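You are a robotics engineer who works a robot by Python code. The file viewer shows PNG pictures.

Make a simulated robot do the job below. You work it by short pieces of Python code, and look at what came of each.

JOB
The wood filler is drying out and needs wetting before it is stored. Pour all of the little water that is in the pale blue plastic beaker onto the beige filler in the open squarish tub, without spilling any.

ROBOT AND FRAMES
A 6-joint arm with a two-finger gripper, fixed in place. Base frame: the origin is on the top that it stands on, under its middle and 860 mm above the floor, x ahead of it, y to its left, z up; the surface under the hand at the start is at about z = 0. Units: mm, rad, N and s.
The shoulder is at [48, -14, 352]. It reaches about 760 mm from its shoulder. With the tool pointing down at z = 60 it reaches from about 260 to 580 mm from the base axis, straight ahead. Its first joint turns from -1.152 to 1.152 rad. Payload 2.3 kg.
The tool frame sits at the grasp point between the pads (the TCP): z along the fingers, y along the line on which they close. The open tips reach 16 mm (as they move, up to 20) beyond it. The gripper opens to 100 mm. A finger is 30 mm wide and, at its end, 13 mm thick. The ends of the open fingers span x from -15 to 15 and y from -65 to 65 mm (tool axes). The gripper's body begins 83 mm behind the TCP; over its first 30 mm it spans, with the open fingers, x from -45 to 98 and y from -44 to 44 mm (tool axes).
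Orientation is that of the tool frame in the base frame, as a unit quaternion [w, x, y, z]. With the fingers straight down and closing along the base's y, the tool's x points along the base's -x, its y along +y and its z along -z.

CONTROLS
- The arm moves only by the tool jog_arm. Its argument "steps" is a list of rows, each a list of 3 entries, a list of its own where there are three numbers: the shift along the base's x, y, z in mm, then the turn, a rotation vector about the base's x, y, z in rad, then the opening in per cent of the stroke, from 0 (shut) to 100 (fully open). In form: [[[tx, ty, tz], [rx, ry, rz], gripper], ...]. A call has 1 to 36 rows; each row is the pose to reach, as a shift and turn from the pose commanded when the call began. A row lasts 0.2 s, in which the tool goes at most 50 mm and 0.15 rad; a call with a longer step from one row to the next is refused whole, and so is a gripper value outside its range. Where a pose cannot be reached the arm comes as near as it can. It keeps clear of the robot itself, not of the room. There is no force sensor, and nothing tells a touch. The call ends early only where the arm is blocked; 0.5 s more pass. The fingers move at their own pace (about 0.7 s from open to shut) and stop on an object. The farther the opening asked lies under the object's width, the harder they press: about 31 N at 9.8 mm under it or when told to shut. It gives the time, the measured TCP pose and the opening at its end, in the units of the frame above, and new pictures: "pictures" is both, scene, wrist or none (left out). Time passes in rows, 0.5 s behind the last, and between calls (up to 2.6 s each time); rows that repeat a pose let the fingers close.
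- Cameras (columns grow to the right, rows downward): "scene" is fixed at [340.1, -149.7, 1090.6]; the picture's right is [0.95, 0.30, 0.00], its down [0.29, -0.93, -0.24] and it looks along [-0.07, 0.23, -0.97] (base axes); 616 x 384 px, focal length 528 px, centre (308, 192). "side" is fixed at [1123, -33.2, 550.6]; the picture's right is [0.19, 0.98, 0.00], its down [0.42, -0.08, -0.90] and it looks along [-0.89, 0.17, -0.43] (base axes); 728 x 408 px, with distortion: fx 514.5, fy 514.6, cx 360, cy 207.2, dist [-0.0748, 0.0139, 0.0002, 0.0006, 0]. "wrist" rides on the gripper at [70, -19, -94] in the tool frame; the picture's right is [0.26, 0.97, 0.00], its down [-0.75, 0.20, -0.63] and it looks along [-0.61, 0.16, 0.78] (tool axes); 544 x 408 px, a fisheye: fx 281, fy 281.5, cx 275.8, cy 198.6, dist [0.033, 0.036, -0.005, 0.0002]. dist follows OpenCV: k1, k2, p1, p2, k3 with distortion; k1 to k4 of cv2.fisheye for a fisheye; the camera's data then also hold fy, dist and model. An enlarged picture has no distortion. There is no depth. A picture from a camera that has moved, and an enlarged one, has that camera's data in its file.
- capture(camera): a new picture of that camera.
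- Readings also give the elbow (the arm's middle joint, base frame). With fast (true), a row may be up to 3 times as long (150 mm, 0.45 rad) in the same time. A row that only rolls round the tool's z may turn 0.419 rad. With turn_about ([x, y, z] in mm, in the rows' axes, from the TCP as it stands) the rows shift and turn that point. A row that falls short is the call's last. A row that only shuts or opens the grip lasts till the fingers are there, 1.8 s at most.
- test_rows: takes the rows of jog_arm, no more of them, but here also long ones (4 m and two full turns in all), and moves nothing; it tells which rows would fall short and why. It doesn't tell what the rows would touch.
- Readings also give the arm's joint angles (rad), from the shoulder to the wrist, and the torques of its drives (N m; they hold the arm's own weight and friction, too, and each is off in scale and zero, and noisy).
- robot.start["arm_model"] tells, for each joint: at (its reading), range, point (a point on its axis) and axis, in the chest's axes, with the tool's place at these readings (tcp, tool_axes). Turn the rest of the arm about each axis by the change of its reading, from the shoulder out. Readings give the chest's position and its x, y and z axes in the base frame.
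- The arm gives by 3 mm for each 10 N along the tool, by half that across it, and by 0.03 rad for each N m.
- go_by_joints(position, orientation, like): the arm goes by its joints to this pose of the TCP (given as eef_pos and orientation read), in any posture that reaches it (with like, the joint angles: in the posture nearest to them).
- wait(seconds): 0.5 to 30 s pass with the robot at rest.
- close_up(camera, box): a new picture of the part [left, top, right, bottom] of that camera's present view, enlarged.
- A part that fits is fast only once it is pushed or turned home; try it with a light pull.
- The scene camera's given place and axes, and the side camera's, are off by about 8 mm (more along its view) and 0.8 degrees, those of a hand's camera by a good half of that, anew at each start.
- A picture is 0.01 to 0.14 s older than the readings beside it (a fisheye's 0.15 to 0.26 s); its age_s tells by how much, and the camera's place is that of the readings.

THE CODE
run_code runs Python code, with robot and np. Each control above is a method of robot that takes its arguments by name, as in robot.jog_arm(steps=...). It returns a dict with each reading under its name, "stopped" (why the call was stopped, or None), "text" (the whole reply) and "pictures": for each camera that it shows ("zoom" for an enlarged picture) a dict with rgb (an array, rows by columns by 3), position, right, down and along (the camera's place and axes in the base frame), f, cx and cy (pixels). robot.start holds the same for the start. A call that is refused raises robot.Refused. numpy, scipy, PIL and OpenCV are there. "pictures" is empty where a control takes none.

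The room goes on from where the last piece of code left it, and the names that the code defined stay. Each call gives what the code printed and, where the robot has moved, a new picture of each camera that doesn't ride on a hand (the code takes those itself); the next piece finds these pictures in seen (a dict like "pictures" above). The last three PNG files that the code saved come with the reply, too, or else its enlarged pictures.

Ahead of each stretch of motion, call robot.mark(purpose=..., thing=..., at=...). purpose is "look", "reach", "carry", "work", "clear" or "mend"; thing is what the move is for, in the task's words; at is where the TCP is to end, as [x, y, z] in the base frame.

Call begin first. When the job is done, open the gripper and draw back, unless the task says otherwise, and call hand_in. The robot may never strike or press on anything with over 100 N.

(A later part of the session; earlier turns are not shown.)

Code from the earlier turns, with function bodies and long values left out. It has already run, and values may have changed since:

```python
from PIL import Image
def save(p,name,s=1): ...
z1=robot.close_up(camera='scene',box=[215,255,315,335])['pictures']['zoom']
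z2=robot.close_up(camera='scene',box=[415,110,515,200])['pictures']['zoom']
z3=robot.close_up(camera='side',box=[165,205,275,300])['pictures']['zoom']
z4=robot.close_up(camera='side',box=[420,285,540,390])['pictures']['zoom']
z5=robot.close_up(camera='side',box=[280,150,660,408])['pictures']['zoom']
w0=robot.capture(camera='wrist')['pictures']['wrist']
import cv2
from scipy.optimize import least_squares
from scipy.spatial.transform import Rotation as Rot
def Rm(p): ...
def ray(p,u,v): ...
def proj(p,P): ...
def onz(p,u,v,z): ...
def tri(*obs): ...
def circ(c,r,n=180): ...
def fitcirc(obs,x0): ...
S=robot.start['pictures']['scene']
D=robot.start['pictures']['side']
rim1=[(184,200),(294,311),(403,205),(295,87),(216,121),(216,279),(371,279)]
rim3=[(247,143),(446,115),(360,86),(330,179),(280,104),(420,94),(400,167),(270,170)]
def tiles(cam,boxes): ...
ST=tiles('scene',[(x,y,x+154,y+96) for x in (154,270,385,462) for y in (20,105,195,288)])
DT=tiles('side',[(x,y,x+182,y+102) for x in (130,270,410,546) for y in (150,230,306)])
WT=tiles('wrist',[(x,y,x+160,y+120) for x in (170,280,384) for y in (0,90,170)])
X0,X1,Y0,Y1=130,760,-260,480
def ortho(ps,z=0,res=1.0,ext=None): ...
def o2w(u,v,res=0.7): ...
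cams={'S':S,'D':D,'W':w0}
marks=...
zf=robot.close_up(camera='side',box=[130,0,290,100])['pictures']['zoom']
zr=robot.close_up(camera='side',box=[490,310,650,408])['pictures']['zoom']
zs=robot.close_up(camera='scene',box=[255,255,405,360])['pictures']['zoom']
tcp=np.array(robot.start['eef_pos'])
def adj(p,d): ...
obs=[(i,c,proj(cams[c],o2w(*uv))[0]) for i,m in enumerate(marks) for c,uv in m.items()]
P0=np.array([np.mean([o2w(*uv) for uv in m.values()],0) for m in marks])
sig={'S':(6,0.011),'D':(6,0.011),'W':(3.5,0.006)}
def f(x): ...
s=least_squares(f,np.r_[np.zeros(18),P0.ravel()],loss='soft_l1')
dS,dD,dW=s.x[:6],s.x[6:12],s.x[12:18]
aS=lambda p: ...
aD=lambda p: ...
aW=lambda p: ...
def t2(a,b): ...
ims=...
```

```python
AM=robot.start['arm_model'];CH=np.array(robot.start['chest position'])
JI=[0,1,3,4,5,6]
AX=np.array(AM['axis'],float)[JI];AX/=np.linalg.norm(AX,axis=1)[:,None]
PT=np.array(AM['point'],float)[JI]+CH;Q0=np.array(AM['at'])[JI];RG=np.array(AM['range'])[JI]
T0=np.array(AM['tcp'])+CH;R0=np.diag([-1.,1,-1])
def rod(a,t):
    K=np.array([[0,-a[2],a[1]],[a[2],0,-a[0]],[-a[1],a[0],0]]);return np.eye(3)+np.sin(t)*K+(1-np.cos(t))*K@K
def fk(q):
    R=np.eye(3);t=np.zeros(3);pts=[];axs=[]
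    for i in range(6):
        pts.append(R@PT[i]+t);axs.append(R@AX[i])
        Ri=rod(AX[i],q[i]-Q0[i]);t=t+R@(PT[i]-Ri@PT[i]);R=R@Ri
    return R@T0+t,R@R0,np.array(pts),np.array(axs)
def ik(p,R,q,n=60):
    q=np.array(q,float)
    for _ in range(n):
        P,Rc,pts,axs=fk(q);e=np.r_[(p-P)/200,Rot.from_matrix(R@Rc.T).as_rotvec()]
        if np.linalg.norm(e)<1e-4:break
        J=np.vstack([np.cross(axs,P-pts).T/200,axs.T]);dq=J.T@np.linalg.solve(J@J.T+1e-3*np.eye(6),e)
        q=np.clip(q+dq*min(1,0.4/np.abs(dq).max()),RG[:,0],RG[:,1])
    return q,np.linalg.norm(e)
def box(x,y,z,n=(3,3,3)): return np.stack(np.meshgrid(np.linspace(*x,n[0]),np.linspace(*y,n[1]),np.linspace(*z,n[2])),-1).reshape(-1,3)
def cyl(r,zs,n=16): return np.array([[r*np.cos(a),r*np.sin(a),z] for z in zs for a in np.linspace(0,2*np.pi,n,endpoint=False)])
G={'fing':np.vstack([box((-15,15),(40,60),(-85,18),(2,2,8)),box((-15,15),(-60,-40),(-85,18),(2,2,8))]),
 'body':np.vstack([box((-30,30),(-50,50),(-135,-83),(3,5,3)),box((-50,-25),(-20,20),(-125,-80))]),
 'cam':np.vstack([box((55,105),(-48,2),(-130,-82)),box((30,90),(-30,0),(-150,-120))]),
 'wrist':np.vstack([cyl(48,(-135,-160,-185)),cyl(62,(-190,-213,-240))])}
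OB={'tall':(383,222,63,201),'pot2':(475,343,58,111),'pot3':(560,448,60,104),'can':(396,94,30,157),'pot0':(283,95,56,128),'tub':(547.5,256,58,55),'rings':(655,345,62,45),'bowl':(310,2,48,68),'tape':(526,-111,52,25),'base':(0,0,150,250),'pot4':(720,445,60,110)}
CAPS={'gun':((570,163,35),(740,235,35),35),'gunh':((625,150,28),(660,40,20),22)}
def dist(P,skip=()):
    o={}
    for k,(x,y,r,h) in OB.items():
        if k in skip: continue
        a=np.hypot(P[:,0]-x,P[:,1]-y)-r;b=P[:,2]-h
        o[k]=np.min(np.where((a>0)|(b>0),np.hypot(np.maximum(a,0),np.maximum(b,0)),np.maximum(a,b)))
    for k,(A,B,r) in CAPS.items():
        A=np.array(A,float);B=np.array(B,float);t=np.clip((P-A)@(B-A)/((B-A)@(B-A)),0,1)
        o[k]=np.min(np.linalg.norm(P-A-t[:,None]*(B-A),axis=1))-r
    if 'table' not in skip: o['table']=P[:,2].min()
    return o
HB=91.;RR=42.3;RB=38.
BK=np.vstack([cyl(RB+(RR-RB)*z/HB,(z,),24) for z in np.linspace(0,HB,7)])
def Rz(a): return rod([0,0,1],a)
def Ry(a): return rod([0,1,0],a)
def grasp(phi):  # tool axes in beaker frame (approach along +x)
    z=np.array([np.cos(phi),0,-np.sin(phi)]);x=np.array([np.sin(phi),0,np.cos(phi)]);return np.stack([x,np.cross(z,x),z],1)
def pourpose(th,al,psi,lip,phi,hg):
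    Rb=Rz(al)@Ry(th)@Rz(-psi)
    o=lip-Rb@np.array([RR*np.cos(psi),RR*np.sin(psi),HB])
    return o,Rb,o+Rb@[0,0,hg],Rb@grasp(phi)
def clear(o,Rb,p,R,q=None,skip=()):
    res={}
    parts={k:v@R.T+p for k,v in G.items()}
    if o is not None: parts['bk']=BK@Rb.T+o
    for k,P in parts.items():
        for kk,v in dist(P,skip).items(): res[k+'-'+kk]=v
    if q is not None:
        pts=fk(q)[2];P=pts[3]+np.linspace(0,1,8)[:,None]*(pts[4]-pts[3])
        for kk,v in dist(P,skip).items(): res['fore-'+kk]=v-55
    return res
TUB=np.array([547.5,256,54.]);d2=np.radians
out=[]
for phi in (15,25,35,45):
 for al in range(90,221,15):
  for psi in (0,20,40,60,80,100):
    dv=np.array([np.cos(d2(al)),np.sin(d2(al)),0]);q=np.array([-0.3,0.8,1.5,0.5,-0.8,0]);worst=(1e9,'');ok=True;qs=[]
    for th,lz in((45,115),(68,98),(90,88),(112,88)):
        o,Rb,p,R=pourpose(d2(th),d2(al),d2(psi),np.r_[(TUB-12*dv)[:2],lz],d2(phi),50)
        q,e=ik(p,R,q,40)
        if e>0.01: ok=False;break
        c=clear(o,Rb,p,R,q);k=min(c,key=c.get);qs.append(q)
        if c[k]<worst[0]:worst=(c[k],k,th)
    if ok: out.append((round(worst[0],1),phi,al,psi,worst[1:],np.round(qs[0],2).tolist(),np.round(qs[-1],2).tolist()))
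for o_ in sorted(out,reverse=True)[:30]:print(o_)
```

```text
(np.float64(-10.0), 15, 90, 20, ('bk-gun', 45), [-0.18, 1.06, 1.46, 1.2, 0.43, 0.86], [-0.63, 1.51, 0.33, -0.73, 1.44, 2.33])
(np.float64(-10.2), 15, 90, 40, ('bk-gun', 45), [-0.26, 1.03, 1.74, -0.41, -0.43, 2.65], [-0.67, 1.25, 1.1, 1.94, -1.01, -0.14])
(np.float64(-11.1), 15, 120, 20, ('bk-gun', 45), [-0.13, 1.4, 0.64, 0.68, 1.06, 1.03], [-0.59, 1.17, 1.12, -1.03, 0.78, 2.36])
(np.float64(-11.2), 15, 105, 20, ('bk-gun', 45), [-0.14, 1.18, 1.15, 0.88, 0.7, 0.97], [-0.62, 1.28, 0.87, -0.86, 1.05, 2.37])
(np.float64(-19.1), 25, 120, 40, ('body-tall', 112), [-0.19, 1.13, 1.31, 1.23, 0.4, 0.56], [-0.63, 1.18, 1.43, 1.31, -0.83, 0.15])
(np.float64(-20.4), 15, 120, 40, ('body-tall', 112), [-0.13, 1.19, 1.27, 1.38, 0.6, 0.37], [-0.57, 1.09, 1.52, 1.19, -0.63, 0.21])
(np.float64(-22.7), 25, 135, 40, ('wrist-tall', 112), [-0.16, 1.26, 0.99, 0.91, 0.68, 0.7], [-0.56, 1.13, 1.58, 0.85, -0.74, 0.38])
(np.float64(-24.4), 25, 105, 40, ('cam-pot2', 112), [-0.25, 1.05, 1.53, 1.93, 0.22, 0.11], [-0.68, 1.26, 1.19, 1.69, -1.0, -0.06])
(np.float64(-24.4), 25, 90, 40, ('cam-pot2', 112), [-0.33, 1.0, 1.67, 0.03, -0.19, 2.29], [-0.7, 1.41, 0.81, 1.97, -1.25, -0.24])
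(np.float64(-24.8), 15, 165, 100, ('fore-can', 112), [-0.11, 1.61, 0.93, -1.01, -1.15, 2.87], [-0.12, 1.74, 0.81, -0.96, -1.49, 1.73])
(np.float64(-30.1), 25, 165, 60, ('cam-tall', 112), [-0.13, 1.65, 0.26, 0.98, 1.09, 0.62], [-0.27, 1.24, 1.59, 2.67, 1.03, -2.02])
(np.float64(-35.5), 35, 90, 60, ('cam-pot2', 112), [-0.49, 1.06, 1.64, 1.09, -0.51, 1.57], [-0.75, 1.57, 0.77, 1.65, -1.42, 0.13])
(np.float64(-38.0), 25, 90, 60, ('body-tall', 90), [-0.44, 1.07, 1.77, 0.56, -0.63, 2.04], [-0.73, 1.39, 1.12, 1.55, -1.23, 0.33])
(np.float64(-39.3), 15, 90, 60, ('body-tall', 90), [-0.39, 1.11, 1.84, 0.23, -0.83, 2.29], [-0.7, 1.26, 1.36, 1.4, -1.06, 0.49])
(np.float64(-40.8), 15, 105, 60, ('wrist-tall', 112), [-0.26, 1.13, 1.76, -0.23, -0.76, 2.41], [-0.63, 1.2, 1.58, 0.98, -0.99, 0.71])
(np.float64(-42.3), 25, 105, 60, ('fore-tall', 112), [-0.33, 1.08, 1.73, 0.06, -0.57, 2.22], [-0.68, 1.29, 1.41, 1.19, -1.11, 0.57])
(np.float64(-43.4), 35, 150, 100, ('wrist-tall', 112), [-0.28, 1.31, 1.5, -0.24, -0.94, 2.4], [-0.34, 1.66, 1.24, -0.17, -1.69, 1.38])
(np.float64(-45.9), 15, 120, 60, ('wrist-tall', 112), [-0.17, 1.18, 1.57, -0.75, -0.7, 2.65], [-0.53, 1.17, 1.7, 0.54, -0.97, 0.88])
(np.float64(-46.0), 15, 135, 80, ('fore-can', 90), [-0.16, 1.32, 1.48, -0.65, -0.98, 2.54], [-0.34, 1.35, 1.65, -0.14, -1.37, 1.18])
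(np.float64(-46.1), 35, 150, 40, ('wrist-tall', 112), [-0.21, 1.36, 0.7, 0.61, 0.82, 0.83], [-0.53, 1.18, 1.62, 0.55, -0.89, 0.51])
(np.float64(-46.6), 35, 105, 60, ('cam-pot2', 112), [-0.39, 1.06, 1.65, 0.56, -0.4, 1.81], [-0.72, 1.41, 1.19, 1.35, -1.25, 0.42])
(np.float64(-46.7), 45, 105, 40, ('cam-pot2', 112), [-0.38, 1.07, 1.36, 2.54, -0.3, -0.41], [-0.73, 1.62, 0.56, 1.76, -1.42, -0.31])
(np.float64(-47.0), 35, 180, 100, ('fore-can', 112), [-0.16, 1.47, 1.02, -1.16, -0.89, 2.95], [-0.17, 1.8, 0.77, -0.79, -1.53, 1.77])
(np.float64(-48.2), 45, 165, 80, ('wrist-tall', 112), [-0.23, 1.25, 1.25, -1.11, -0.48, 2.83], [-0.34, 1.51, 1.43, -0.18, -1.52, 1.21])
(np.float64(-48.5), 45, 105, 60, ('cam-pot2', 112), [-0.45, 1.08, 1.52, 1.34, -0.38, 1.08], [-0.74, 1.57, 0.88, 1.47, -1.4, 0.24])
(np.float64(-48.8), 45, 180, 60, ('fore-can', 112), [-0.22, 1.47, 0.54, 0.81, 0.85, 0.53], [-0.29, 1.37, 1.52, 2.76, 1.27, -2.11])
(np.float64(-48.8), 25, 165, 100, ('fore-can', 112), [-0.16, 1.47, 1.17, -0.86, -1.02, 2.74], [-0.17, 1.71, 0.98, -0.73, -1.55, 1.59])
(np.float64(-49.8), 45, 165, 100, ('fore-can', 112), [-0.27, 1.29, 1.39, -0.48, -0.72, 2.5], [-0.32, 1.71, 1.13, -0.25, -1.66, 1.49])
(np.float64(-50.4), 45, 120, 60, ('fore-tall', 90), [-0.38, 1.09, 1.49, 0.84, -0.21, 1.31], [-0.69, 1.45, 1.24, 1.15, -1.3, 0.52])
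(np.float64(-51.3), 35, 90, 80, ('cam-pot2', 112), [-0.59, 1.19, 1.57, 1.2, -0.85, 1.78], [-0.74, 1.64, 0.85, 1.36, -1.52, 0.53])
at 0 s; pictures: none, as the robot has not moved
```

```python
import time
def reach(p,R):
    w=p-R[:,2]*213;r=np.hypot(w[0],w[1]);return np.hypot(r-50,w[2]-352),w
def elbow(w):
    az=np.arctan2(w[1],w[0]);r=np.hypot(w[0],w[1])-50;z=w[2]-352;Dd=min(np.hypot(r,z),541.9)
    a=np.arccos(np.clip((298**2+Dd**2-244**2)/(2*298*Dd),-1,1))+np.arctan2(z,r);rr=50+298*np.cos(a)
    return np.array([rr*np.cos(az),rr*np.sin(az),352+298*np.sin(a)])
def qclear(o,Rb,p,R,skip=()):
    Dd,w=reach(p,R);c=clear(o,Rb,p,R,skip=skip);e=elbow(w)
    P=e+np.linspace(0,1,8)[:,None]*(w-e)
    for kk,v in dist(P,skip).items(): c['fore-'+kk]=v-50
    c['reach']=(540-Dd)*1.0
    return c
t0=time.time()
for phi in (5,15,25,40):
  for th,lz in((70,110),(105,100)):
    print('phi',phi,'th',th);ps=list(range(-100,121,20));print('    '+''.join('%10d'%x for x in ps))
    for al in range(45,256,15):
        row=''
        for psi in ps:
            dv=np.array([np.cos(d2(al)),np.sin(d2(al)),0])
            c=qclear(*pourpose(d2(th),d2(al),d2(psi),np.r_[(TUB-12*dv)[:2],lz],d2(phi),50));k=min(c,key=c.get)
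            row+='%4d %-5s'%(c[k],(k[0]+k.split('-')[-1][:4])) if c[k]>-10 else '         .'
        print('%4d'%al+row)
print(time.time()-t0)
```

```text
0        20        40        60        80       100       120
  45         .         .         .         .  -2 rreac  -2 btall  -2 btall         .         .         .         .         .
  60         .         .         .         .         .   9 ftall  -1 btall         .         .         .         .         .
  75         .         .         .         .         .  14 rreac   3 ftall  -8 btall         .         .         .         .
  90         .         .         .         .         .   3 rreac  16 bgun    0 btall         .         .         .         .
 105         .         .         .         .         .  -8 rreac  13 bgun   12 btall         .         .         .         .
 120         .         .         .         .         .         .  13 bgun   11 ctall  -8 wtall         .         .         .
 135         .         .         .         .         .         .  13 bgun    9 ctall  -8 ctall         .         .         .
 150         .         .         .         .         .         .  10 rreac  10 ctall  -9 ctall         .         .         .
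 165         .         .         .         .         .         .  -9 rreac  19 fgun   10 ctall   0 ctall         .         .
 180         .         .         .         .         .         .         .  -5 rreac  13 rreac  17 ftub    4 fcan          .
 195         .         .         .         .         .         .         .         .         .         .         .         .
 210         .         .         .         .         .         .         .         .         .         .         .         .
 225         .         .  -1 rreac         .         .         .         .         .         .         .         .         .
 240         .         .  -5 fpot2  -2 fpot2         .         .         .         .         .         .         .         .
 255         .         .         .         .         .         .         .         .         .         .         .         .
phi 25 th 105
          -100       -80       -60       -40       -20         0        20        40        60        80       100       120
  45         .         .         .         .         .         .         .         .         .         .         .         .
  60         .         .         .         .         .         .         .         .         .         .         .         .
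  75         .         .         .         .         .         .         .   0 cpot2         .         .         .         .
  90         .         .         .         .         .         .  -6 rreac  -2 btall         .         .         .         .
 105         .         .         .         .         .         .  18 cpot2  -4 btall         .         .         .         .
 120         .         .         .         .         .         .  17 btall         .         .         .         .         .
 135         .         .         .         .         .   9 rreac   1 ctall         .         .         .         .         .
 150         .         .         .         .         .   0 ctall         .         .         .         .         .         .
 165         .         .         .         .  -2 ctall         .         .         .         .         .         .         .
 180         .         .         .         .  -9 ctall         .         .         .  -5 ctall   4 ctall         .         .
 195         .         .         .         .         .         .  -6 ctall  10 ctall  21 ctall   7 rreac         .         .
 210         .         .         .         .         .   0 ctall  21 ctall  23 bpot2   0 rreac         .         .         .
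 225         .         .         .         .   1 ctall  17 fpot2  20 bpot2  -1 rreac         .         .         .         .
 240         .         .         .  -3 wtall   0 fpot2  17 fpot2  11 rreac         .         .         .         .         .
 255         .         .         .         .  -1 fpot2  14 bpot2         .         .         .         .         .         .
phi 40 th 70
          -100       -80       -60       -40       -20         0        20        40        60        80       100       120
  45         .         .         .         .         .         .  -9 rreac         .         .         .         .         .
  60         .         .         .         .         .         .   5 rreac   0 btall  -3 btall  -8 rreac         .         .
  75         .         .         .         .         .         .  13 ftall  -3 btall         .         .         .         .
  90         .         .         .         .         .         .  16 bgun   -2 btall         .         .         .         .
 105         .         .         .         .         .         .  13 bgun    8 btall         .         .         .         .
 120         .         .         .         .         .         .  13 bgun    9 btall         .         .         .         .
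 135         .         .         .         .         .         .  13 bgun   13 bgun   -5 wtall         .         .         .
 150         .         .         .         .         .         .   7 ctall   1 ctall  -3 ctall         .         .         .
 165         .         .         .         .         .  -8 rreac   6 ctall  -1 ctall  -5 ctall  -8 ctall         .         .
 180         .         .         .         .         .  -7 rreac  16 rreac  13 ctall   5 ctall  -1 ctall  -9 fcan          .
 195         .         .         .         .         .  -6 rreac   3 rreac  13 rreac  20 ftub   18 ctall   5 ctall         .
 210         .  -5 fpot2   7 fpot2   3 rreac  -1 rreac  -6 rreac         .         .         .         .         .         .
 225         .         .   0 fpot2   7 fpot2  11 fpot2  -7 rreac         .         .         .         .         .         .
 240         .         .  -6 fpot2   0 fpot2  -2 fpot2  -8 rreac         .         .         .         .         .         .
 255         .         .         .         .         .  -9 rreac         .         .         .         .         .         .
phi 40 th 105
          -100       -80       -60       -40       -20         0        20        40        60        80       100       120
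  45         .         .         .         .         .         .         .         .         .         .         .         .
  60         .         .         .         .         .         .         .         .         .         .         .         .
  75         .         .         .         .         .         .         .         .         .         .         .         .
  90         .         .         .         .         .         .         .         .         .         .         .         .
 105         .         .         .         .         .         .         .         .         .         .         .         .
 120         .         .         .         .         .         .         .         .         .         .         .         .
 135         .         .         .         .         .   1 cpot2  -5 cpot2         .         .         .         .         .
 150         .         .         .         .  -8 rreac   0 ctall  -9 ctall         .         .         .         .         .
 165         .         .         .         .         .         .         .         .         .         .         .         .
 180         .         .         .         .         .         .         .         .         .         .         .         .
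 195         .         .         .         .         .         .         .         .  -4 ctall   0 ctall         .         .
 210         .         .         .         .         .  -4 ctall   7 ctall  16 ctall  20 ctall   1 rreac         .         .
 225         .         .         .         .  -5 wtall   5 btall  20 bpot2  21 bpot2  -5 rreac         .         .         .
 240         .         .         .         .  -4 btall  16 btall  19 bpot2  -6 rreac         .         .         .         .
 255         .         .         .         .   0 fpot2  14 bpot2   3 rreac         .         .         .         .         .
3.2064948081970215
at 0 s; pictures: none, as the robot has not moved
```

```python
G={'fing':np.vstack([box((-15,15),(38,59),(-20,18),(2,2,3)),box((-15,15),(-59,-38),(-20,18),(2,2,3)),box((-10,10),(35,57),(-85,-30),(2,2,4)),box((-10,10),(-57,-35),(-85,-30),(2,2,4))]),
 'body':np.vstack([box((-25,25),(-47,47),(-135,-83),(3,5,3)),box((-47,-25),(-20,20),(-125,-80))]),
 'cam':np.vstack([box((58,100),(-42,-2),(-128,-84)),box((30,88),(-30,0),(-145,-120))]),
 'wrist':np.vstack([cyl(35,(-135,-160,-185)),cyl(44,(-190,-213,-243))])}
print(fitcirc([(aS(S),[proj(S,o2w(*uv))[0] for uv in [(275,235),(494,235),(385,124),(385,345)]]),(aD(z5),[(348/1.5,100/1.5),(523/1.5,110/1.5),(430/1.5,69/1.5),(440/1.5,143/1.5)])],[383,222,197,58]))
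print(fitcirc([(aS(S),[proj(S,o2w(*uv))[0] for uv in [(423,100),(613,100),(520,2),(530,198)]]),(aD(z5),[(548/1.5,255/1.5),(727/1.5,272/1.5),(630/1.5,219/1.5),(645/1.5,310/1.5)])],[475,343,110,58]))
from scipy.optimize import minimize
def arms(o,Rb,p,R):
    Dd,w=reach(p,R);c=clear(o,Rb,p,R);e=elbow(w)
    P=e+np.linspace(0,1,10)[:,None]*(w-e)
    for kk,v in dist(P).items(): c['fore-'+kk]=v-38
    c['reach']=(540-Dd)*1.5
    return c
THS=np.array([40,55,68,80,92,108.])
def path(x,th):
    u=(th-68)/40
    al=d2(x[0]+x[1]*u);psi=d2(x[2]+x[3]*u)
    dv=np.array([np.cos(al),np.sin(al),0])
    lz=np.interp(th,[40,55,68,80,92,108],[x[4]+32,x[4]+16,x[4],x[4]-6,x[4]-10,x[4]-10])
    return d2(th),al,psi,np.r_[(TUB-10*dv)[:2],lz]
for phi in (20,28,36,44):
  for lz in (90,100):
    def cost(x):
        v=np.concatenate([list(arms(*pourpose(*path(np.r_[x,lz],th),d2(phi),50)).values()) for th in THS])
        return 3*np.log(np.sum(np.exp(-v/3)))+0.02*abs(x[1])+0.0*abs(x[3])
    r=minimize(cost,[195,15,70,-15],method='Nelder-Mead',options=dict(maxfev=160,initial_simplex=np.array([195,15,70,-15])+np.vstack([np.zeros(4),10*np.eye(4)])))
    cs=[arms(*pourpose(*path(np.r_[r.x,lz],th),d2(phi),50)) for th in THS]
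    m={k:min(c[k] for c in cs) for k in cs[0]}
    print(phi,lz,r.x,[(k,round(m[k])) for k in sorted(m,key=m.get)[:7]])
```

```text
(array([386.4, 219.4, 205. ,  62.6]), np.float64(2.050426016983856))
(array([474.4, 342.7, 111.1,  60.4]), np.float64(1.6831975491631326))
20 90 [176.8   5.4  76.5 -20.3] [('fing-tub', 1), ('bk-gun', 5), ('reach', 9), ('cam-tall', 9), ('fing-gun', 11), ('bk-tub', 12), ('body-gun', 21)]
20 100 [177.7   4.3  86.9 -16.1] [('fing-tub', 7), ('fing-gun', 13), ('bk-gun', 14), ('cam-tall', 16), ('body-gun', 17), ('bk-tub', 17), ('reach', 18)]
28 90 [183.    6.2  76.9 -14.2] [('fing-tub', 1), ('bk-gun', 8), ('bk-tub', 12), ('cam-tall', 12), ('reach', 13), ('fing-gun', 15), ('bk-rings', 19)]
28 100 [185.6   6.4  91.8 -26.2] [('fing-tub', 8), ('fing-gun', 13), ('body-gun', 14), ('bk-tub', 17), ('cam-tall', 17), ('bk-gun', 18), ('reach', 20)]
36 90 [194.2   3.5  91.  -30.7] [('fing-tub', 0), ('fing-gun', 11), ('body-gun', 11), ('cam-tall', 12), ('bk-tub', 12), ('bk-rings', 14), ('reach', 15)]
36 100 [188.8  24.5  51.5 -32. ] [('bk-gun', 12), ('fing-tub', 13), ('bk-tub', 17), ('reach', 18), ('bk-pot2', 18), ('cam-tall', 19), ('body-tall', 21)]
44 90 [203.7   2.5  99.5 -47.2] [('fing-tub', -1), ('body-gun', 9), ('cam-tall', 11), ('bk-tub', 12), ('fing-gun', 12), ('bk-rings', 13), ('wrist-can', 14)]
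44 100 [196.5  29.3  46.8 -29.6] [('fing-tub', 14), ('bk-gun', 15), ('bk-tub', 18), ('bk-pot2', 18), ('reach', 19), ('body-tall', 21), ('cam-tall', 22)]
at 0 s; pictures: none, as the robot has not moved
```

```python
OB['tall']=(386,220,64,206);OB['pot2']=(474.5,343,61,112)
# the tall pot has a waist: upper cone only counts above 120 mm
def dist(P,skip=()):
    o={}
    for k,(x,y,r,h) in OB.items():
        if k in skip: continue
        rr=np.hypot(P[:,0]-x,P[:,1]-y)
        if k=='tall': r=np.interp(P[:,2],[0,40,115,150,185],[62,60,42,54,64])
        if k=='tub':
            u=(P[:,0]-x+P[:,1]-y)/2**.5;v=(P[:,0]-x-P[:,1]+y)/2**.5
            a=np.hypot(np.maximum(abs(u)-28,0),np.maximum(abs(v)-28,0))-23
        else: a=rr-r
        b=P[:,2]-h
        o[k]=np.min(np.where((a>0)|(b>0),np.hypot(np.maximum(a,0),np.maximum(b,0)),np.maximum(a,b)))
    for k,(A,B,r) in CAPS.items():
        A=np.array(A,float);B=np.array(B,float);t=np.clip((P-A)@(B-A)/((B-A)@(B-A)),0,1)
        o[k]=np.min(np.linalg.norm(P-A-t[:,None]*(B-A),axis=1))-r
    if 'table' not in skip: o['table']=P[:,2].min()
    return o
def wristq(p,R):
    Dd,w=reach(p,R);e=elbow(w);az=np.arctan2(w[1],w[0]);n=np.array([-np.sin(az),np.cos(az),0])
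    f_=(w-e)/np.linalg.norm(w-e);f_=rod(n,d2(6.13))@f_;t=R[:,2];dn=np.cross(n,f_)
    return np.arctan2(t@n,t@dn),np.arccos(t@f_)
print(wristq(tcp,R0))
def arms2(*a):
    c=arms(*a);r,pp=wristq(*a[2:]);c['roll']=(2.86-(r%(2*np.pi)))*120;c['pitch']=(2.0-pp)*120;return c
def path(x,th):
    u=(th-68)/40
    al=d2(x[0]+x[1]*u);psi=d2(x[2]+x[3]*u)
    dv=np.array([np.cos(al),np.sin(al),0])
    lz=np.interp(th,[40,55,68,80,92,108],[x[4]+34,x[4]+17,x[4],x[4]-7,x[4]-11,x[4]-11])
    return d2(th),al,psi,np.r_[(TUB-12*dv)[:2],lz]
for phi in (20,28,36):
 for hg in (44,54):
  for lz in (103,):
    def cost(x):
        v=np.concatenate([list(arms2(*pourpose(*path(np.r_[x,lz],th),d2(phi),hg)).values()) for th in THS])
        return 3*np.log(np.sum(np.exp(-v/3)))+0.02*abs(x[1])
    x0=np.array([185,5,75,-15])
    r=minimize(cost,x0,method='Nelder-Mead',options=dict(maxfev=200,initial_simplex=x0+np.vstack([np.zeros(4),10*np.eye(4)])))
    cs=[arms2(*pourpose(*path(np.r_[r.x,lz],th),d2(phi),hg)) for th in THS]
    m={k:min((c[k],th) for c,th in zip(cs,THS)) for k in cs[0]}
    print(phi,hg,lz,r.x,[(k,round(m[k][0]),int(m[k][1])) for k in sorted(m,key=m.get)[:8]])
```

```text
(np.float64(0.0), np.float64(1.452606644254039))
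20 44 103 [174.7   0.6  86.6 -17.6] [('fing-tub', 9, 68), ('fing-gun', 13, 68), ('bk-gun', 17, 55), ('body-gun', 18, 68), ('bk-tub', 19, 40), ('reach', 20, 55), ('cam-tall', 22, 108), ('wrist-can', 29, 108)]
20 54 103 [177.5   1.4  86.8 -17.5] [('fing-tub', 11, 68), ('fing-gun', 18, 68), ('bk-gun', 18, 40), ('bk-tub', 19, 40), ('body-gun', 21, 68), ('reach', 22, 55), ('cam-tall', 23, 108), ('wrist-can', 28, 108)]
28 44 103 [183.2   2.5  88.  -29. ] [('fing-tub', 10, 68), ('fing-gun', 17, 68), ('bk-tub', 19, 40), ('body-gun', 20, 68), ('reach', 20, 68), ('cam-tall', 21, 108), ('bk-gun', 22, 40), ('bk-pot2', 26, 108)]
28 54 103 [186.5   1.4  93.2 -27.5] [('fing-tub', 12, 68), ('fing-gun', 16, 68), ('body-gun', 17, 68), ('bk-tub', 19, 40), ('reach', 20, 68), ('cam-tall', 25, 108), ('bk-gun', 25, 40), ('bk-pot2', 25, 108)]
36 44 103 [185.2  23.3  51.8 -29.2] [('fing-tub', 14, 68), ('bk-gun', 14, 40), ('bk-pot2', 17, 108), ('fing-gun', 19, 68), ('reach', 19, 55), ('bk-tub', 20, 40), ('cam-tall', 21, 92), ('body-tall', 23, 108)]
36 54 103 [189.3  21.2  57.7 -24.9] [('fing-tub', 16, 68), ('bk-pot2', 17, 108), ('bk-gun', 18, 40), ('bk-tub', 19, 40), ('cam-tall', 21, 80), ('reach', 22, 55), ('body-tall', 27, 108), ('fing-gun', 29, 68)]
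at 0 s; pictures: none, as the robot has not moved
```

```python
from scipy.spatial.transform import Slerp
PHI=d2(25);HG=52.;AZ=d2(95)
BC=np.array([245.2,-140.4,0])
cmdP=np.array(robot.start['eef_pos'],float);cmdR=R0.copy()
def rows(poses,g,P=None,R=None):
    P=cmdP if P is None else P;R=cmdR if R is None else R
    gs=g if hasattr(g,'__len__') else [g]*len(poses)
    return [[[float(x) for x in p-P],[float(x) for x in Rot.from_matrix(Rr@R.T).as_rotvec()],float(gg)] for (p,Rr),gg in zip(poses,gs)]
def steps(poses,P=None,R=None):
    a=[(cmdP if P is None else P,cmdR if R is None else R)]+list(poses)
    return np.array([[np.linalg.norm(b[0]-c[0]),Rot.from_matrix(b[1]@c[1].T).magnitude()] for b,c in zip(a[1:],a[:-1])])
def Rq(o): return Rot.from_quat([o[1],o[2],o[3],o[0]]).as_matrix()
def go(poses,g,pictures='both'):
    global cmdP,cmdR,last
    r=robot.jog_arm(steps=rows(poses,g),pictures=pictures);last=r
    cmdP,cmdR=poses[-1][0].copy(),poses[-1][1].copy()
    print(r['text']);print('stopped',r['stopped'],'err',np.array(r['eef_pos'])-cmdP,np.degrees(Rot.from_matrix(Rq(r['orientation'])@cmdR.T).as_rotvec()))
    return r
def ease(n,a=0.25,b=0.3):
    t=np.linspace(0,1,2001);v=np.minimum(1,np.minimum(t/a if a else 1,(1-t)/b if b else 1))*np.ones_like(t);s=np.cumsum(v);s=(s-s[0])/(s[-1]-s[0]);return np.interp(np.arange(1,n+1)/n,t,s)
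def bez(C,u):
    C=np.array(C,float)
    while len(C)>1:C=C[:-1]*(1-u)+C[1:]*u
    return C[0]
def toolR(az,phi): return Rz(az)@grasp(phi)
RGp=toolR(AZ,PHI);PG=BC+[0,0,HG];PRE=PG-88*RGp[:,2]
app=[(bez([cmdP,cmdP+[-15,-90,-60],PRE-70*RGp[:,2]+[0,0,40],PRE],u),toolR(np.pi+(AZ-np.pi)*min(1,u*1.0),np.pi/2+(PHI-np.pi/2)*u)) for u in ease(19)]
print(np.abs(toolR(np.pi,np.pi/2)-R0).max(),steps(app).max(0).tolist())
OB['beaker']=(BC[0],BC[1],43,92)
q=Q0.copy()
np.set_printoptions(precision=2)
for p,R in app+[(PG,RGp)]:
    q,e=ik(p,R,q);c=clear(None,None,p,R);k=min(c,key=c.get);print(p,q,round(e,3),k,round(c[k]))
del OB['beaker'];qG=q.copy()
print(robot.test_rows(steps=rows(app+[(PG,RGp)],100))['text'])
XP=[182,2,86,-22,104]
q=np.array([-0.2,1.4,1.1,2.0,1.0,0]);pp=[]
for th in (0,20,40,55,68,80,92,108):
    a=pourpose(*path(XP,th),PHI,HG);q,e=ik(a[2],a[3],q);c=arms2(*a);pp.append(a[2:])
    print(th,a[2],'az',round(np.degrees(np.arctan2(a[3][1,2],a[3][0,2]))),'el',round(np.degrees(np.arcsin(a[3][2,2]))),q,round(e,3),[(k,round(c[k])) for k in sorted(c,key=c.get)[:4]])
print(robot.test_rows(steps=rows(app[::3]+[(PG,RGp),(PG+[0,0,100],RGp),(np.array([450,-40,170.]),RGp)]+pp[1:],100))['text'])
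```

```text
1.2246467991473532e-16 [33.48746276279402, 0.13555358847111743]
[ 379.94 -109.08  415.19] [ 0.28  0.27  1.43 -0.    1.46 -0.27] 0.0 fing-base 264
[ 378.66 -115.28  410.69] [ 0.29  0.29  1.41 -0.01  1.47 -0.25] 0.0 fing-base 262
[ 375.94 -125.52  402.3 ] [ 0.31  0.32  1.4  -0.02  1.5  -0.21] 0.0 fing-base 260
[ 370.97 -139.64  388.82] [ 0.35  0.37  1.38 -0.02  1.52 -0.16] 0.0 fing-base 255
[ 362.94 -157.1   369.02] [ 0.4   0.44  1.38 -0.02  1.54 -0.11] 0.0 fing-base 247
[ 352.71 -174.66  345.33] [ 0.45  0.51  1.37 -0.02  1.56 -0.06] 0.0 fing-base 238
[ 341.18 -190.89  319.5 ] [ 0.51  0.59  1.37 -0.    1.56 -0.01] 0.0 fing-beaker 220
[ 328.79 -205.45  292.13] [0.57 0.67 1.37 0.02 1.57 0.03] 0.0 fing-beaker 192
[ 315.99 -218.01  263.85] [0.63 0.76 1.36 0.04 1.57 0.07] 0.0 fing-beaker 163
[ 303.22 -228.22  235.26] [0.69 0.85 1.34 0.08 1.58 0.11] 0.0 fing-beaker 136
[ 290.93 -235.77  206.97] [0.75 0.95 1.31 0.12 1.58 0.14] 0.0 fing-beaker 111
[ 279.57 -240.32  179.6 ] [0.81 1.05 1.28 0.16 1.59 0.17] 0.0 fing-beaker 88
[ 269.59 -241.53  153.74] [0.86 1.15 1.24 0.22 1.61 0.19] 0.0 fing-beaker 69
[ 261.74 -239.26  131.01] [0.91 1.24 1.21 0.28 1.62 0.22] 0.0 fing-beaker 54
[ 256.8  -234.65  114.1 ] [0.94 1.3  1.2  0.33 1.62 0.23] 0.0 fing-beaker 42
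[ 254.06 -229.25  102.32] [0.97 1.35 1.2  0.38 1.62 0.24] 0.0 fing-beaker 34
[ 252.77 -224.37   94.73] [0.98 1.38 1.2  0.41 1.62 0.24] 0.0 fing-beaker 29
[ 252.27 -221.03   90.52] [0.99 1.4  1.2  0.43 1.61 0.24] 0.0 fing-beaker 26
[ 252.15 -219.85   89.19] [0.99 1.4  1.21 0.44 1.61 0.24] 0.0 fing-beaker 26
[ 245.2 -140.4   52. ] [0.9  1.41 1.52 0.54 1.32 0.12] 0.0 fing-beaker -5
every row is in reach
0 [601.78 254.67  99.  ] az 55 el -25 [-0.19  1.39  1.17  2.03  0.78  0.57] 0.0 [('bk-tub', -8), ('bk-gun', 1), ('bk-rings', 5), ('fing-gun', 16)]
20 [612.59 255.55 115.82] az 60 el -16 [-0.15  1.48  1.    1.95  0.95  0.3 ] 0.0 [('bk-tub', -1), ('bk-gun', 7), ('bk-rings', 18), ('body-gun', 22)]
40 [616.97 256.73 135.31] az 66 el -12 [-0.12  1.54  0.83  1.82  1.04  0.06] 0.0 [('bk-tub', 20), ('bk-gun', 22), ('fing-tub', 28), ('bk-rings', 33)]
55 [615.69 257.61 133.28] az 69 el -12 [-0.11  1.59  0.71  1.75  1.08 -0.15] 0.0 [('fing-tub', 18), ('bk-gun', 23), ('reach', 23), ('body-gun', 28)]
68 [611.47 258.23 128.61] az 70 el -13 [-0.12  1.59  0.71  1.72  1.08 -0.4 ] 0.0 [('fing-tub', 10), ('fing-gun', 21), ('reach', 24), ('bk-gun', 24)]
80 [605.19 258.62 131.89] az 69 el -14 [-0.12  1.53  0.85  1.76  1.06 -0.71] 0.0 [('fing-tub', 15), ('fing-gun', 23), ('cam-tall', 32), ('bk-gun', 34)]
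92 [596.92 258.76 136.64] az 67 el -15 [-0.13  1.44  1.02  1.84  1.04 -1.06] 0.0 [('fing-tub', 18), ('cam-tall', 26), ('fing-gun', 29), ('bk-pot2', 34)]
108 [583.43 258.51 145.28] az 61 el -14 [-0.16  1.34  1.27  2.04  1.03 -1.58] 0.0 [('cam-tall', 21), ('bk-pot2', 27), ('fing-tub', 29), ('wrist-can', 30)]
every row is in reach
at 0 s; pictures: scene, side
```

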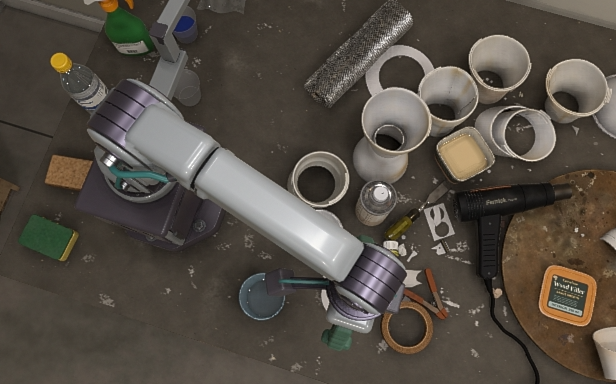

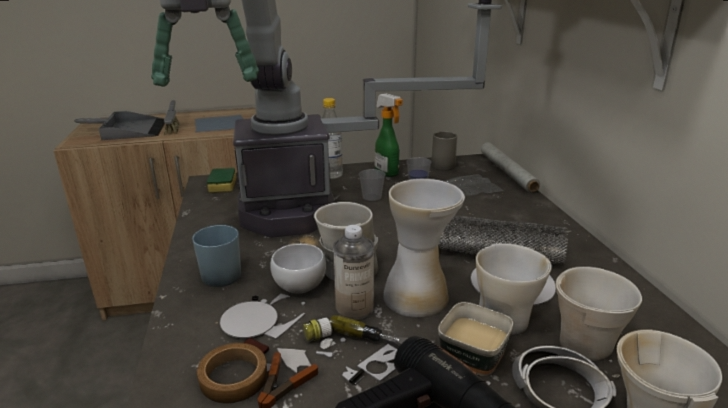

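```python
robot.mark(purpose='reach',thing='pale blue plastic beaker',at=[float(x) for x in PG])
r=go(app,100)
w1=robot.capture(camera='wrist')['pictures']['wrist'];save(w1,'w1.png',2)
s1=robot.close_up(camera='scene',box=[200,260,340,384])['pictures']['zoom'];save(s1,'s1.png',1.5)
d1=robot.close_up(camera='side',box=[70,170,290,300])['pictures']['zoom'];save(d1,'d1.png',1.5)
r1=r
print({a:b for a,b in w1.items() if a!='rgb'})
```

```text
time: 4.1
eef_pos: [250.5, -221.6, 89.1]
orientation: [-0.397, 0.57, 0.622, 0.362]
width: 100.1
joint angles: [0.995, 1.405, 0.0, 1.203, 0.438, 1.613, 0.243]
joint torques: [-0.26, -9.53, 0.07, -0.81, 0.25, 0.84, 0.1]
elbow: [189.8, -292.5, 373.4]
joints allow a turn about the tool's z of: [2.618, -3.142]
chest position: [-0.3, 0.6, 351.7]
chest axes: [[1.0, 0.0, 0.0], [0.0, 1.0, 0.0], [0.0, 0.0, 1.0]]
stopped None err [-1.65 -1.75 -0.09] [-0.03  0.13  0.08]
{'position': array([ 237.8, -278.4,  193.4]), 'right': array([0.95, 0.19, 0.23]), 'down': array([ 0.28, -0.87, -0.41]), 'along': array([ 0.12,  0.46, -0.88]), 'f': 281.0, 'cx': 275.8, 'cy': 198.6, 'fy': 281.5, 'dist': array([ 0.03,  0.04, -0.01,  0.  ]), 'model': 'fisheye', 'age_s': 0.251}
at 4 s; pictures: scene, side, w1.png, s1.png, d1.png
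```

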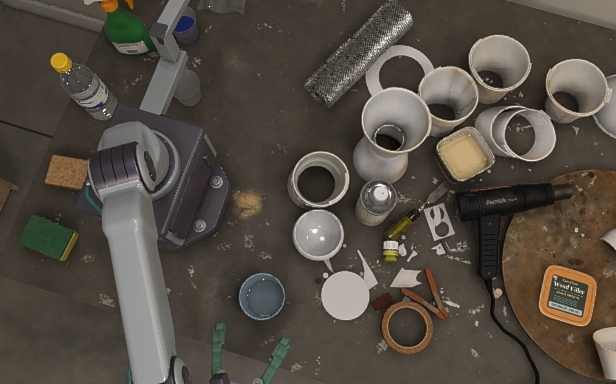

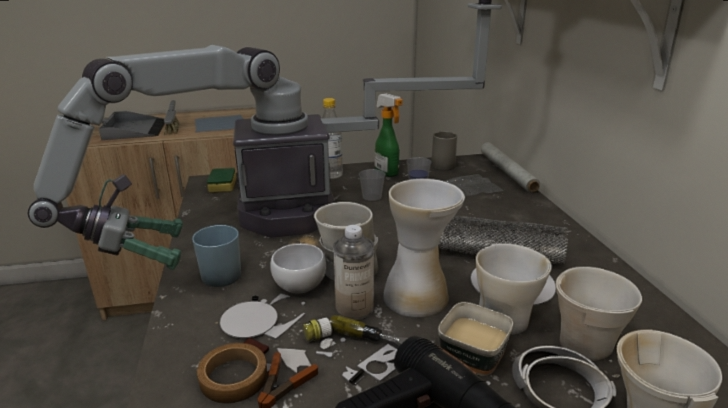

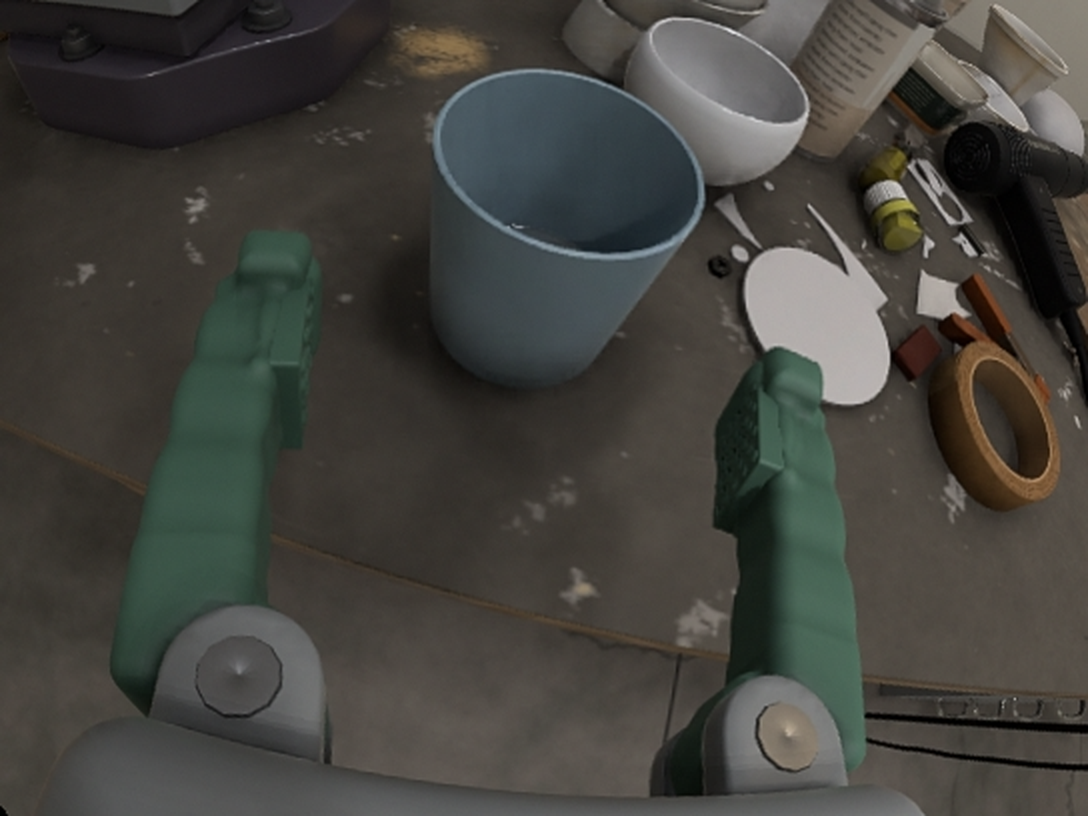

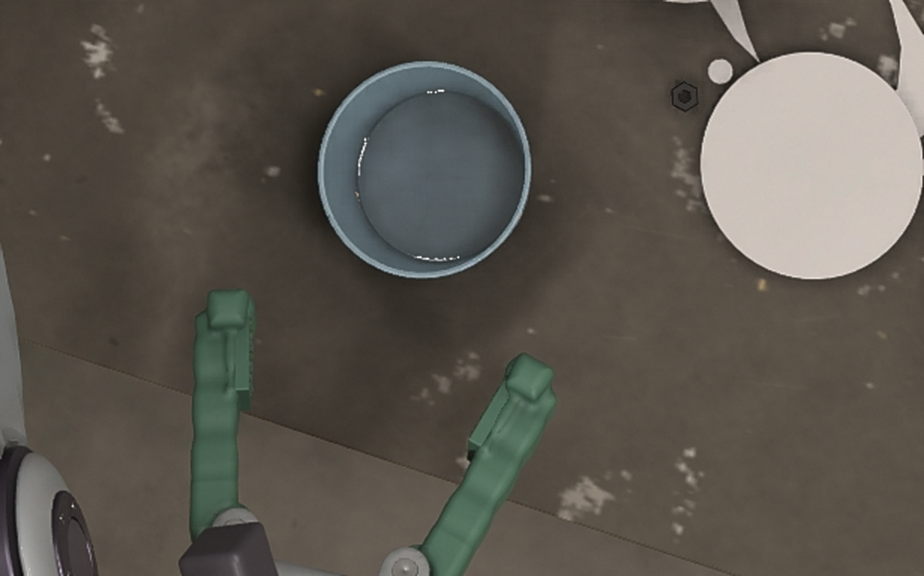

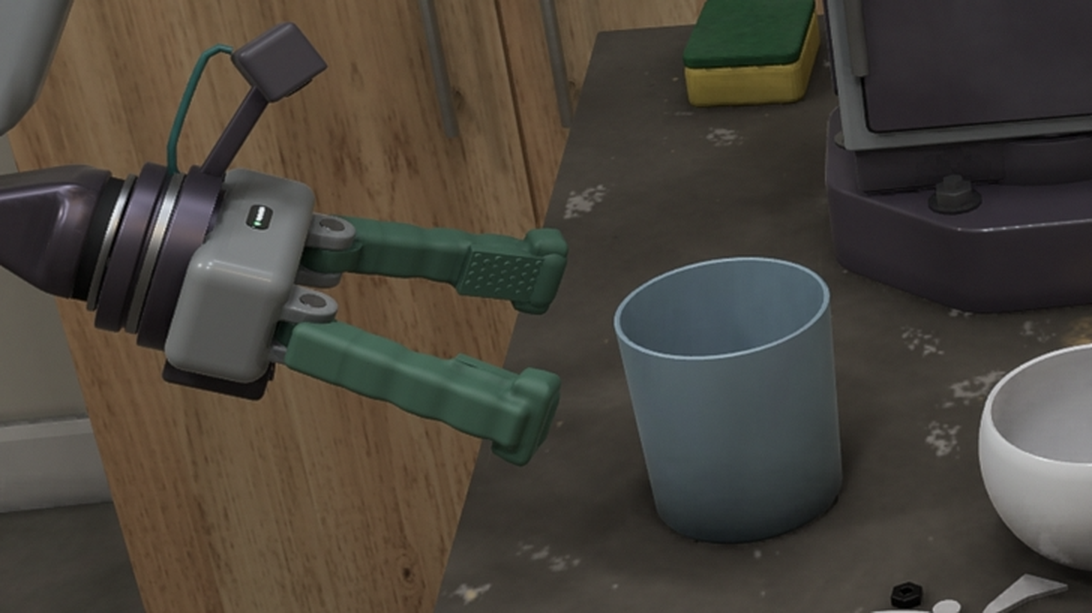

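```python
def adjW(p,d,Rt):  # offsets given in the tool frame
    return adj(p,np.r_[Rt@d[:3],Rt@d[3:6]])
P1=np.array(r1['eef_pos']);R1=Rq(r1['orientation'])
# extra bench marks seen now: (s1 px at 1.5x, w1 px at 2x, d1 px at 1.5x)
m1=[((720,71),(739,253),(946,610)),((684,96),(719,265),(906,590)),((272,172),(345,298),None),((318,92),(394,237),None),((762,285),None,None),((97,52),(196,205),None),((531,330),(624,455),(758,553))]
m1=[m for m in m1 if m[1]]
wm={12:(739,253),13:(809,204),1:(700,621),11:(583,590),2:(953,497)}
rs1=[(318,169),(531,169),(425,61),(423,278),(349,93),(500,94),(349,246),(499,246)]
rd1=[(614,322),(830,292),(745,257),(700,358),(650,280),(800,266),(770,347),(640,351)]
rw1=[(434,140),(704,190),(540,69),(610,259),(470,85),(640,103),(480,214),(670,249)]
sc=lambda L,k:[(u/k,v/k) for u,v in L]
def f(x):
    a,b,c=x[:6],x[6:12],x[12:18];nub=x[18:21];piv=x[21:24];B=x[24:28];P=x[28:].reshape(-1,3);r=[]
    C={'S':adj(S,a),'D':adj(D,b),'W':adjW(w0,c,R0)};cs,cd,cw=adj(s1,a),adj(d1,b),adjW(w1,c,R1)
    for i,k,uv in obs: r+=list((proj(C[k],P[i])[0]-uv)/0.6)
    for i,uv in wm.items(): r+=list((proj(cw,P[i])[0]-np.array(uv)/2)/(1 if i>10 else 2.5))
    for j,m in enumerate(m1):
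        Pj=P[len(marks)+j]
        for cam,uv,k,sg in zip((cs,cw,cd),m,(1.5,2,1.5),(1.5,0.8,2)):
            if uv: r+=list((proj(cam,Pj)[0]-np.array(uv)/k)/sg)
    for i,k in enumerate('SDW'): r+=list(x[6*i:6*i+3]/sig[k][0])+list(x[6*i+3:6*i+6]/sig[k][1])
    r+=list((P[:,2]-1)/2)
    for ft,sg,us,ud,uw in((nub,-1,(227,307),(545,238),(274,248)),(nub,1,(531,374),(537,381),(793,366)),(piv,-1,None,(332,228),(238,672)),(piv,1,(405,567),(312,301),(788,735))):
        X=P1+R1@(ft*[1,sg,1])
        if us:r+=list((proj(cs,X)[0]-np.array(us)/1.5)/2)
        r+=list((proj(cd,X)[0]-np.array(ud)/1.5)/2.5)+list((proj(cw,X)[0]-np.array(uw)/2)/2)
    for sg,uv in((-1,(321,101)),(1,(625,94))): r+=list((proj(adj(zf,b),tcp+R0@(piv*[-1,sg,1]))[0]-np.array(uv)/1.5)/3)
    r+=[(nub[0]-15)/2,(nub[2]-9)/3]
    for cam,pts,sg in((cs,sc(rs1,1.5),.5),(cd,sc(rd1,1.5),1.),(cw,sc(rw1,2),.6)):
        for u,v in pts:
            X=onz(cam,u,v,B[2]);r.append((np.hypot(X[0]-B[0],X[1]-B[1])-B[3])/sg)
    return np.array(r)
x0=np.r_[dS,dD,np.zeros(6),15,58,9,15,33,-73,245,-140,91,42,P0.ravel(),np.array([onz(s1,m[0][0]/1.5,m[0][1]/1.5,0) for m in m1]).ravel()]
s=least_squares(f,x0,loss='soft_l1')
np.set_printoptions(precision=3)
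dS,dD,dWt=s.x[:6],s.x[6:12],s.x[12:18]
print(dS,dD,dWt,'\nnub',s.x[18:21],'piv',s.x[21:24],'beaker',s.x[24:28],np.sqrt(np.mean(s.fun**2)),np.sort(np.abs(s.fun))[-6:])
np.set_printoptions(precision=1)
B=s.x[24:28]
print('beaker in tool',R1.T@(np.array([B[0],B[1],52])-P1))
print('base',[onz(aD(d1),u/1.5,v/1.5,0) for u,v in[(656,510),(842,480),(735,543)]],[onz(adjW(w1,dWt,R1),u/2,v/2,0) for u,v in[(434,325),(520,388),(590,365)]])
print('tub',[tri((aS(z2),*a),(aD(z4),*b)) for a,b in [((188,153),(288,66)),((340,72),(485,136)),((433,218),(421,258)),((288,303),(203,177))]])
# direct check in the scene picture
print(onz(aS(s1),227/1.5,307/1.5,99),onz(aS(s1),531/1.5,374/1.5,99),onz(aS(s1),424.5/1.5,169.5/1.5,B[2]))
```

```text
[ 2.056 -3.306 -8.142 -0.005  0.003 -0.001] [-1.664  1.031  1.378 -0.01  -0.005  0.001] [ 1.796  3.819 -2.768  0.01   0.001  0.004] 
nub [15.331 60.475  6.246] piv [ 11.663  32.614 -76.502] beaker [ 245.185 -142.234   89.428   42.221] 3.30991531073775 [ 1.637  1.774  1.919  2.05   8.833 47.838]
beaker in tool [ 0.   1.8 87.8]
base [array([ 251. , -180.5,    0. ]), array([ 243.7, -104.6,    0. ]), array([ 282.4, -146.8,    0. ])] [array([ 212.8, -160.9,    0. ]), array([ 253.4, -177.4,    0. ]), array([ 279.1, -157.8,    0. ])]
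tub [(array([488.1, 251.7,  53.4]), array([0.4, 0.4])), (array([548.1, 312.6,  53.5]), array([0.2, 0.2])), (array([608. , 256.4,  51.9]), array([1.6, 1.6])), (array([550.9, 192.7,  54.7]), array([0.2, 0.2]))]
[ 189.4 -215.4   99. ] [ 310.1 -204.2   99. ] [ 245.3 -142.6   89.4]
at 4 s; pictures: none, as the robot has not moved
```

```python
BC=np.array([245.2,-142.2,0]);HB=89.6;RR=42.2
PGc=np.array([246.5,-139.8,52.])
robot.mark(purpose='reach',thing='pale blue plastic beaker',at=[245.2,-141.5,52])
P_=cmdP.copy()
ps=[(P_+(PGc-P_)*u,RGp) for u in ease(7,0.25,0.5)]
r=go(ps+[ps[-1]]*2,[100]*8+[75],pictures='none');r2=r
w2=robot.capture(camera='wrist')['pictures']['wrist'];save(w2,'w2.png',2)
s2=robot.close_up(camera='scene',box=[200,250,340,374])['pictures']['zoom'];save(s2,'s2.png',1.5)
d2_=robot.close_up(camera='side',box=[100,170,290,300])['pictures']['zoom'];save(d2_,'d2.png',1.5)
```

```text
time: 6.3
eef_pos: [246.4, -141.1, 50.9]
orientation: [-0.396, 0.569, 0.623, 0.362]
width: 87.7
joint angles: [0.901, 1.41, 0.0, 1.517, 0.539, 1.316, 0.122]
joint torques: [0.18, -8.15, 0.18, -0.28, 0.1, 0.94, 0.08]
elbow: [213.8, -271.9, 372.8]
joints allow a turn about the tool's z of: [2.793, -3.142]
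chest position: [-0.3, 0.6, 351.7]
chest axes: [[1.0, 0.0, 0.0], [0.0, 1.0, 0.0], [0.0, 0.0, 1.0]]
stopped None err [-0.1 -1.3 -1.1] [-0.1 -0.   0.2]
at 6 s; pictures: scene, side, w2.png, s2.png, d2.png
```

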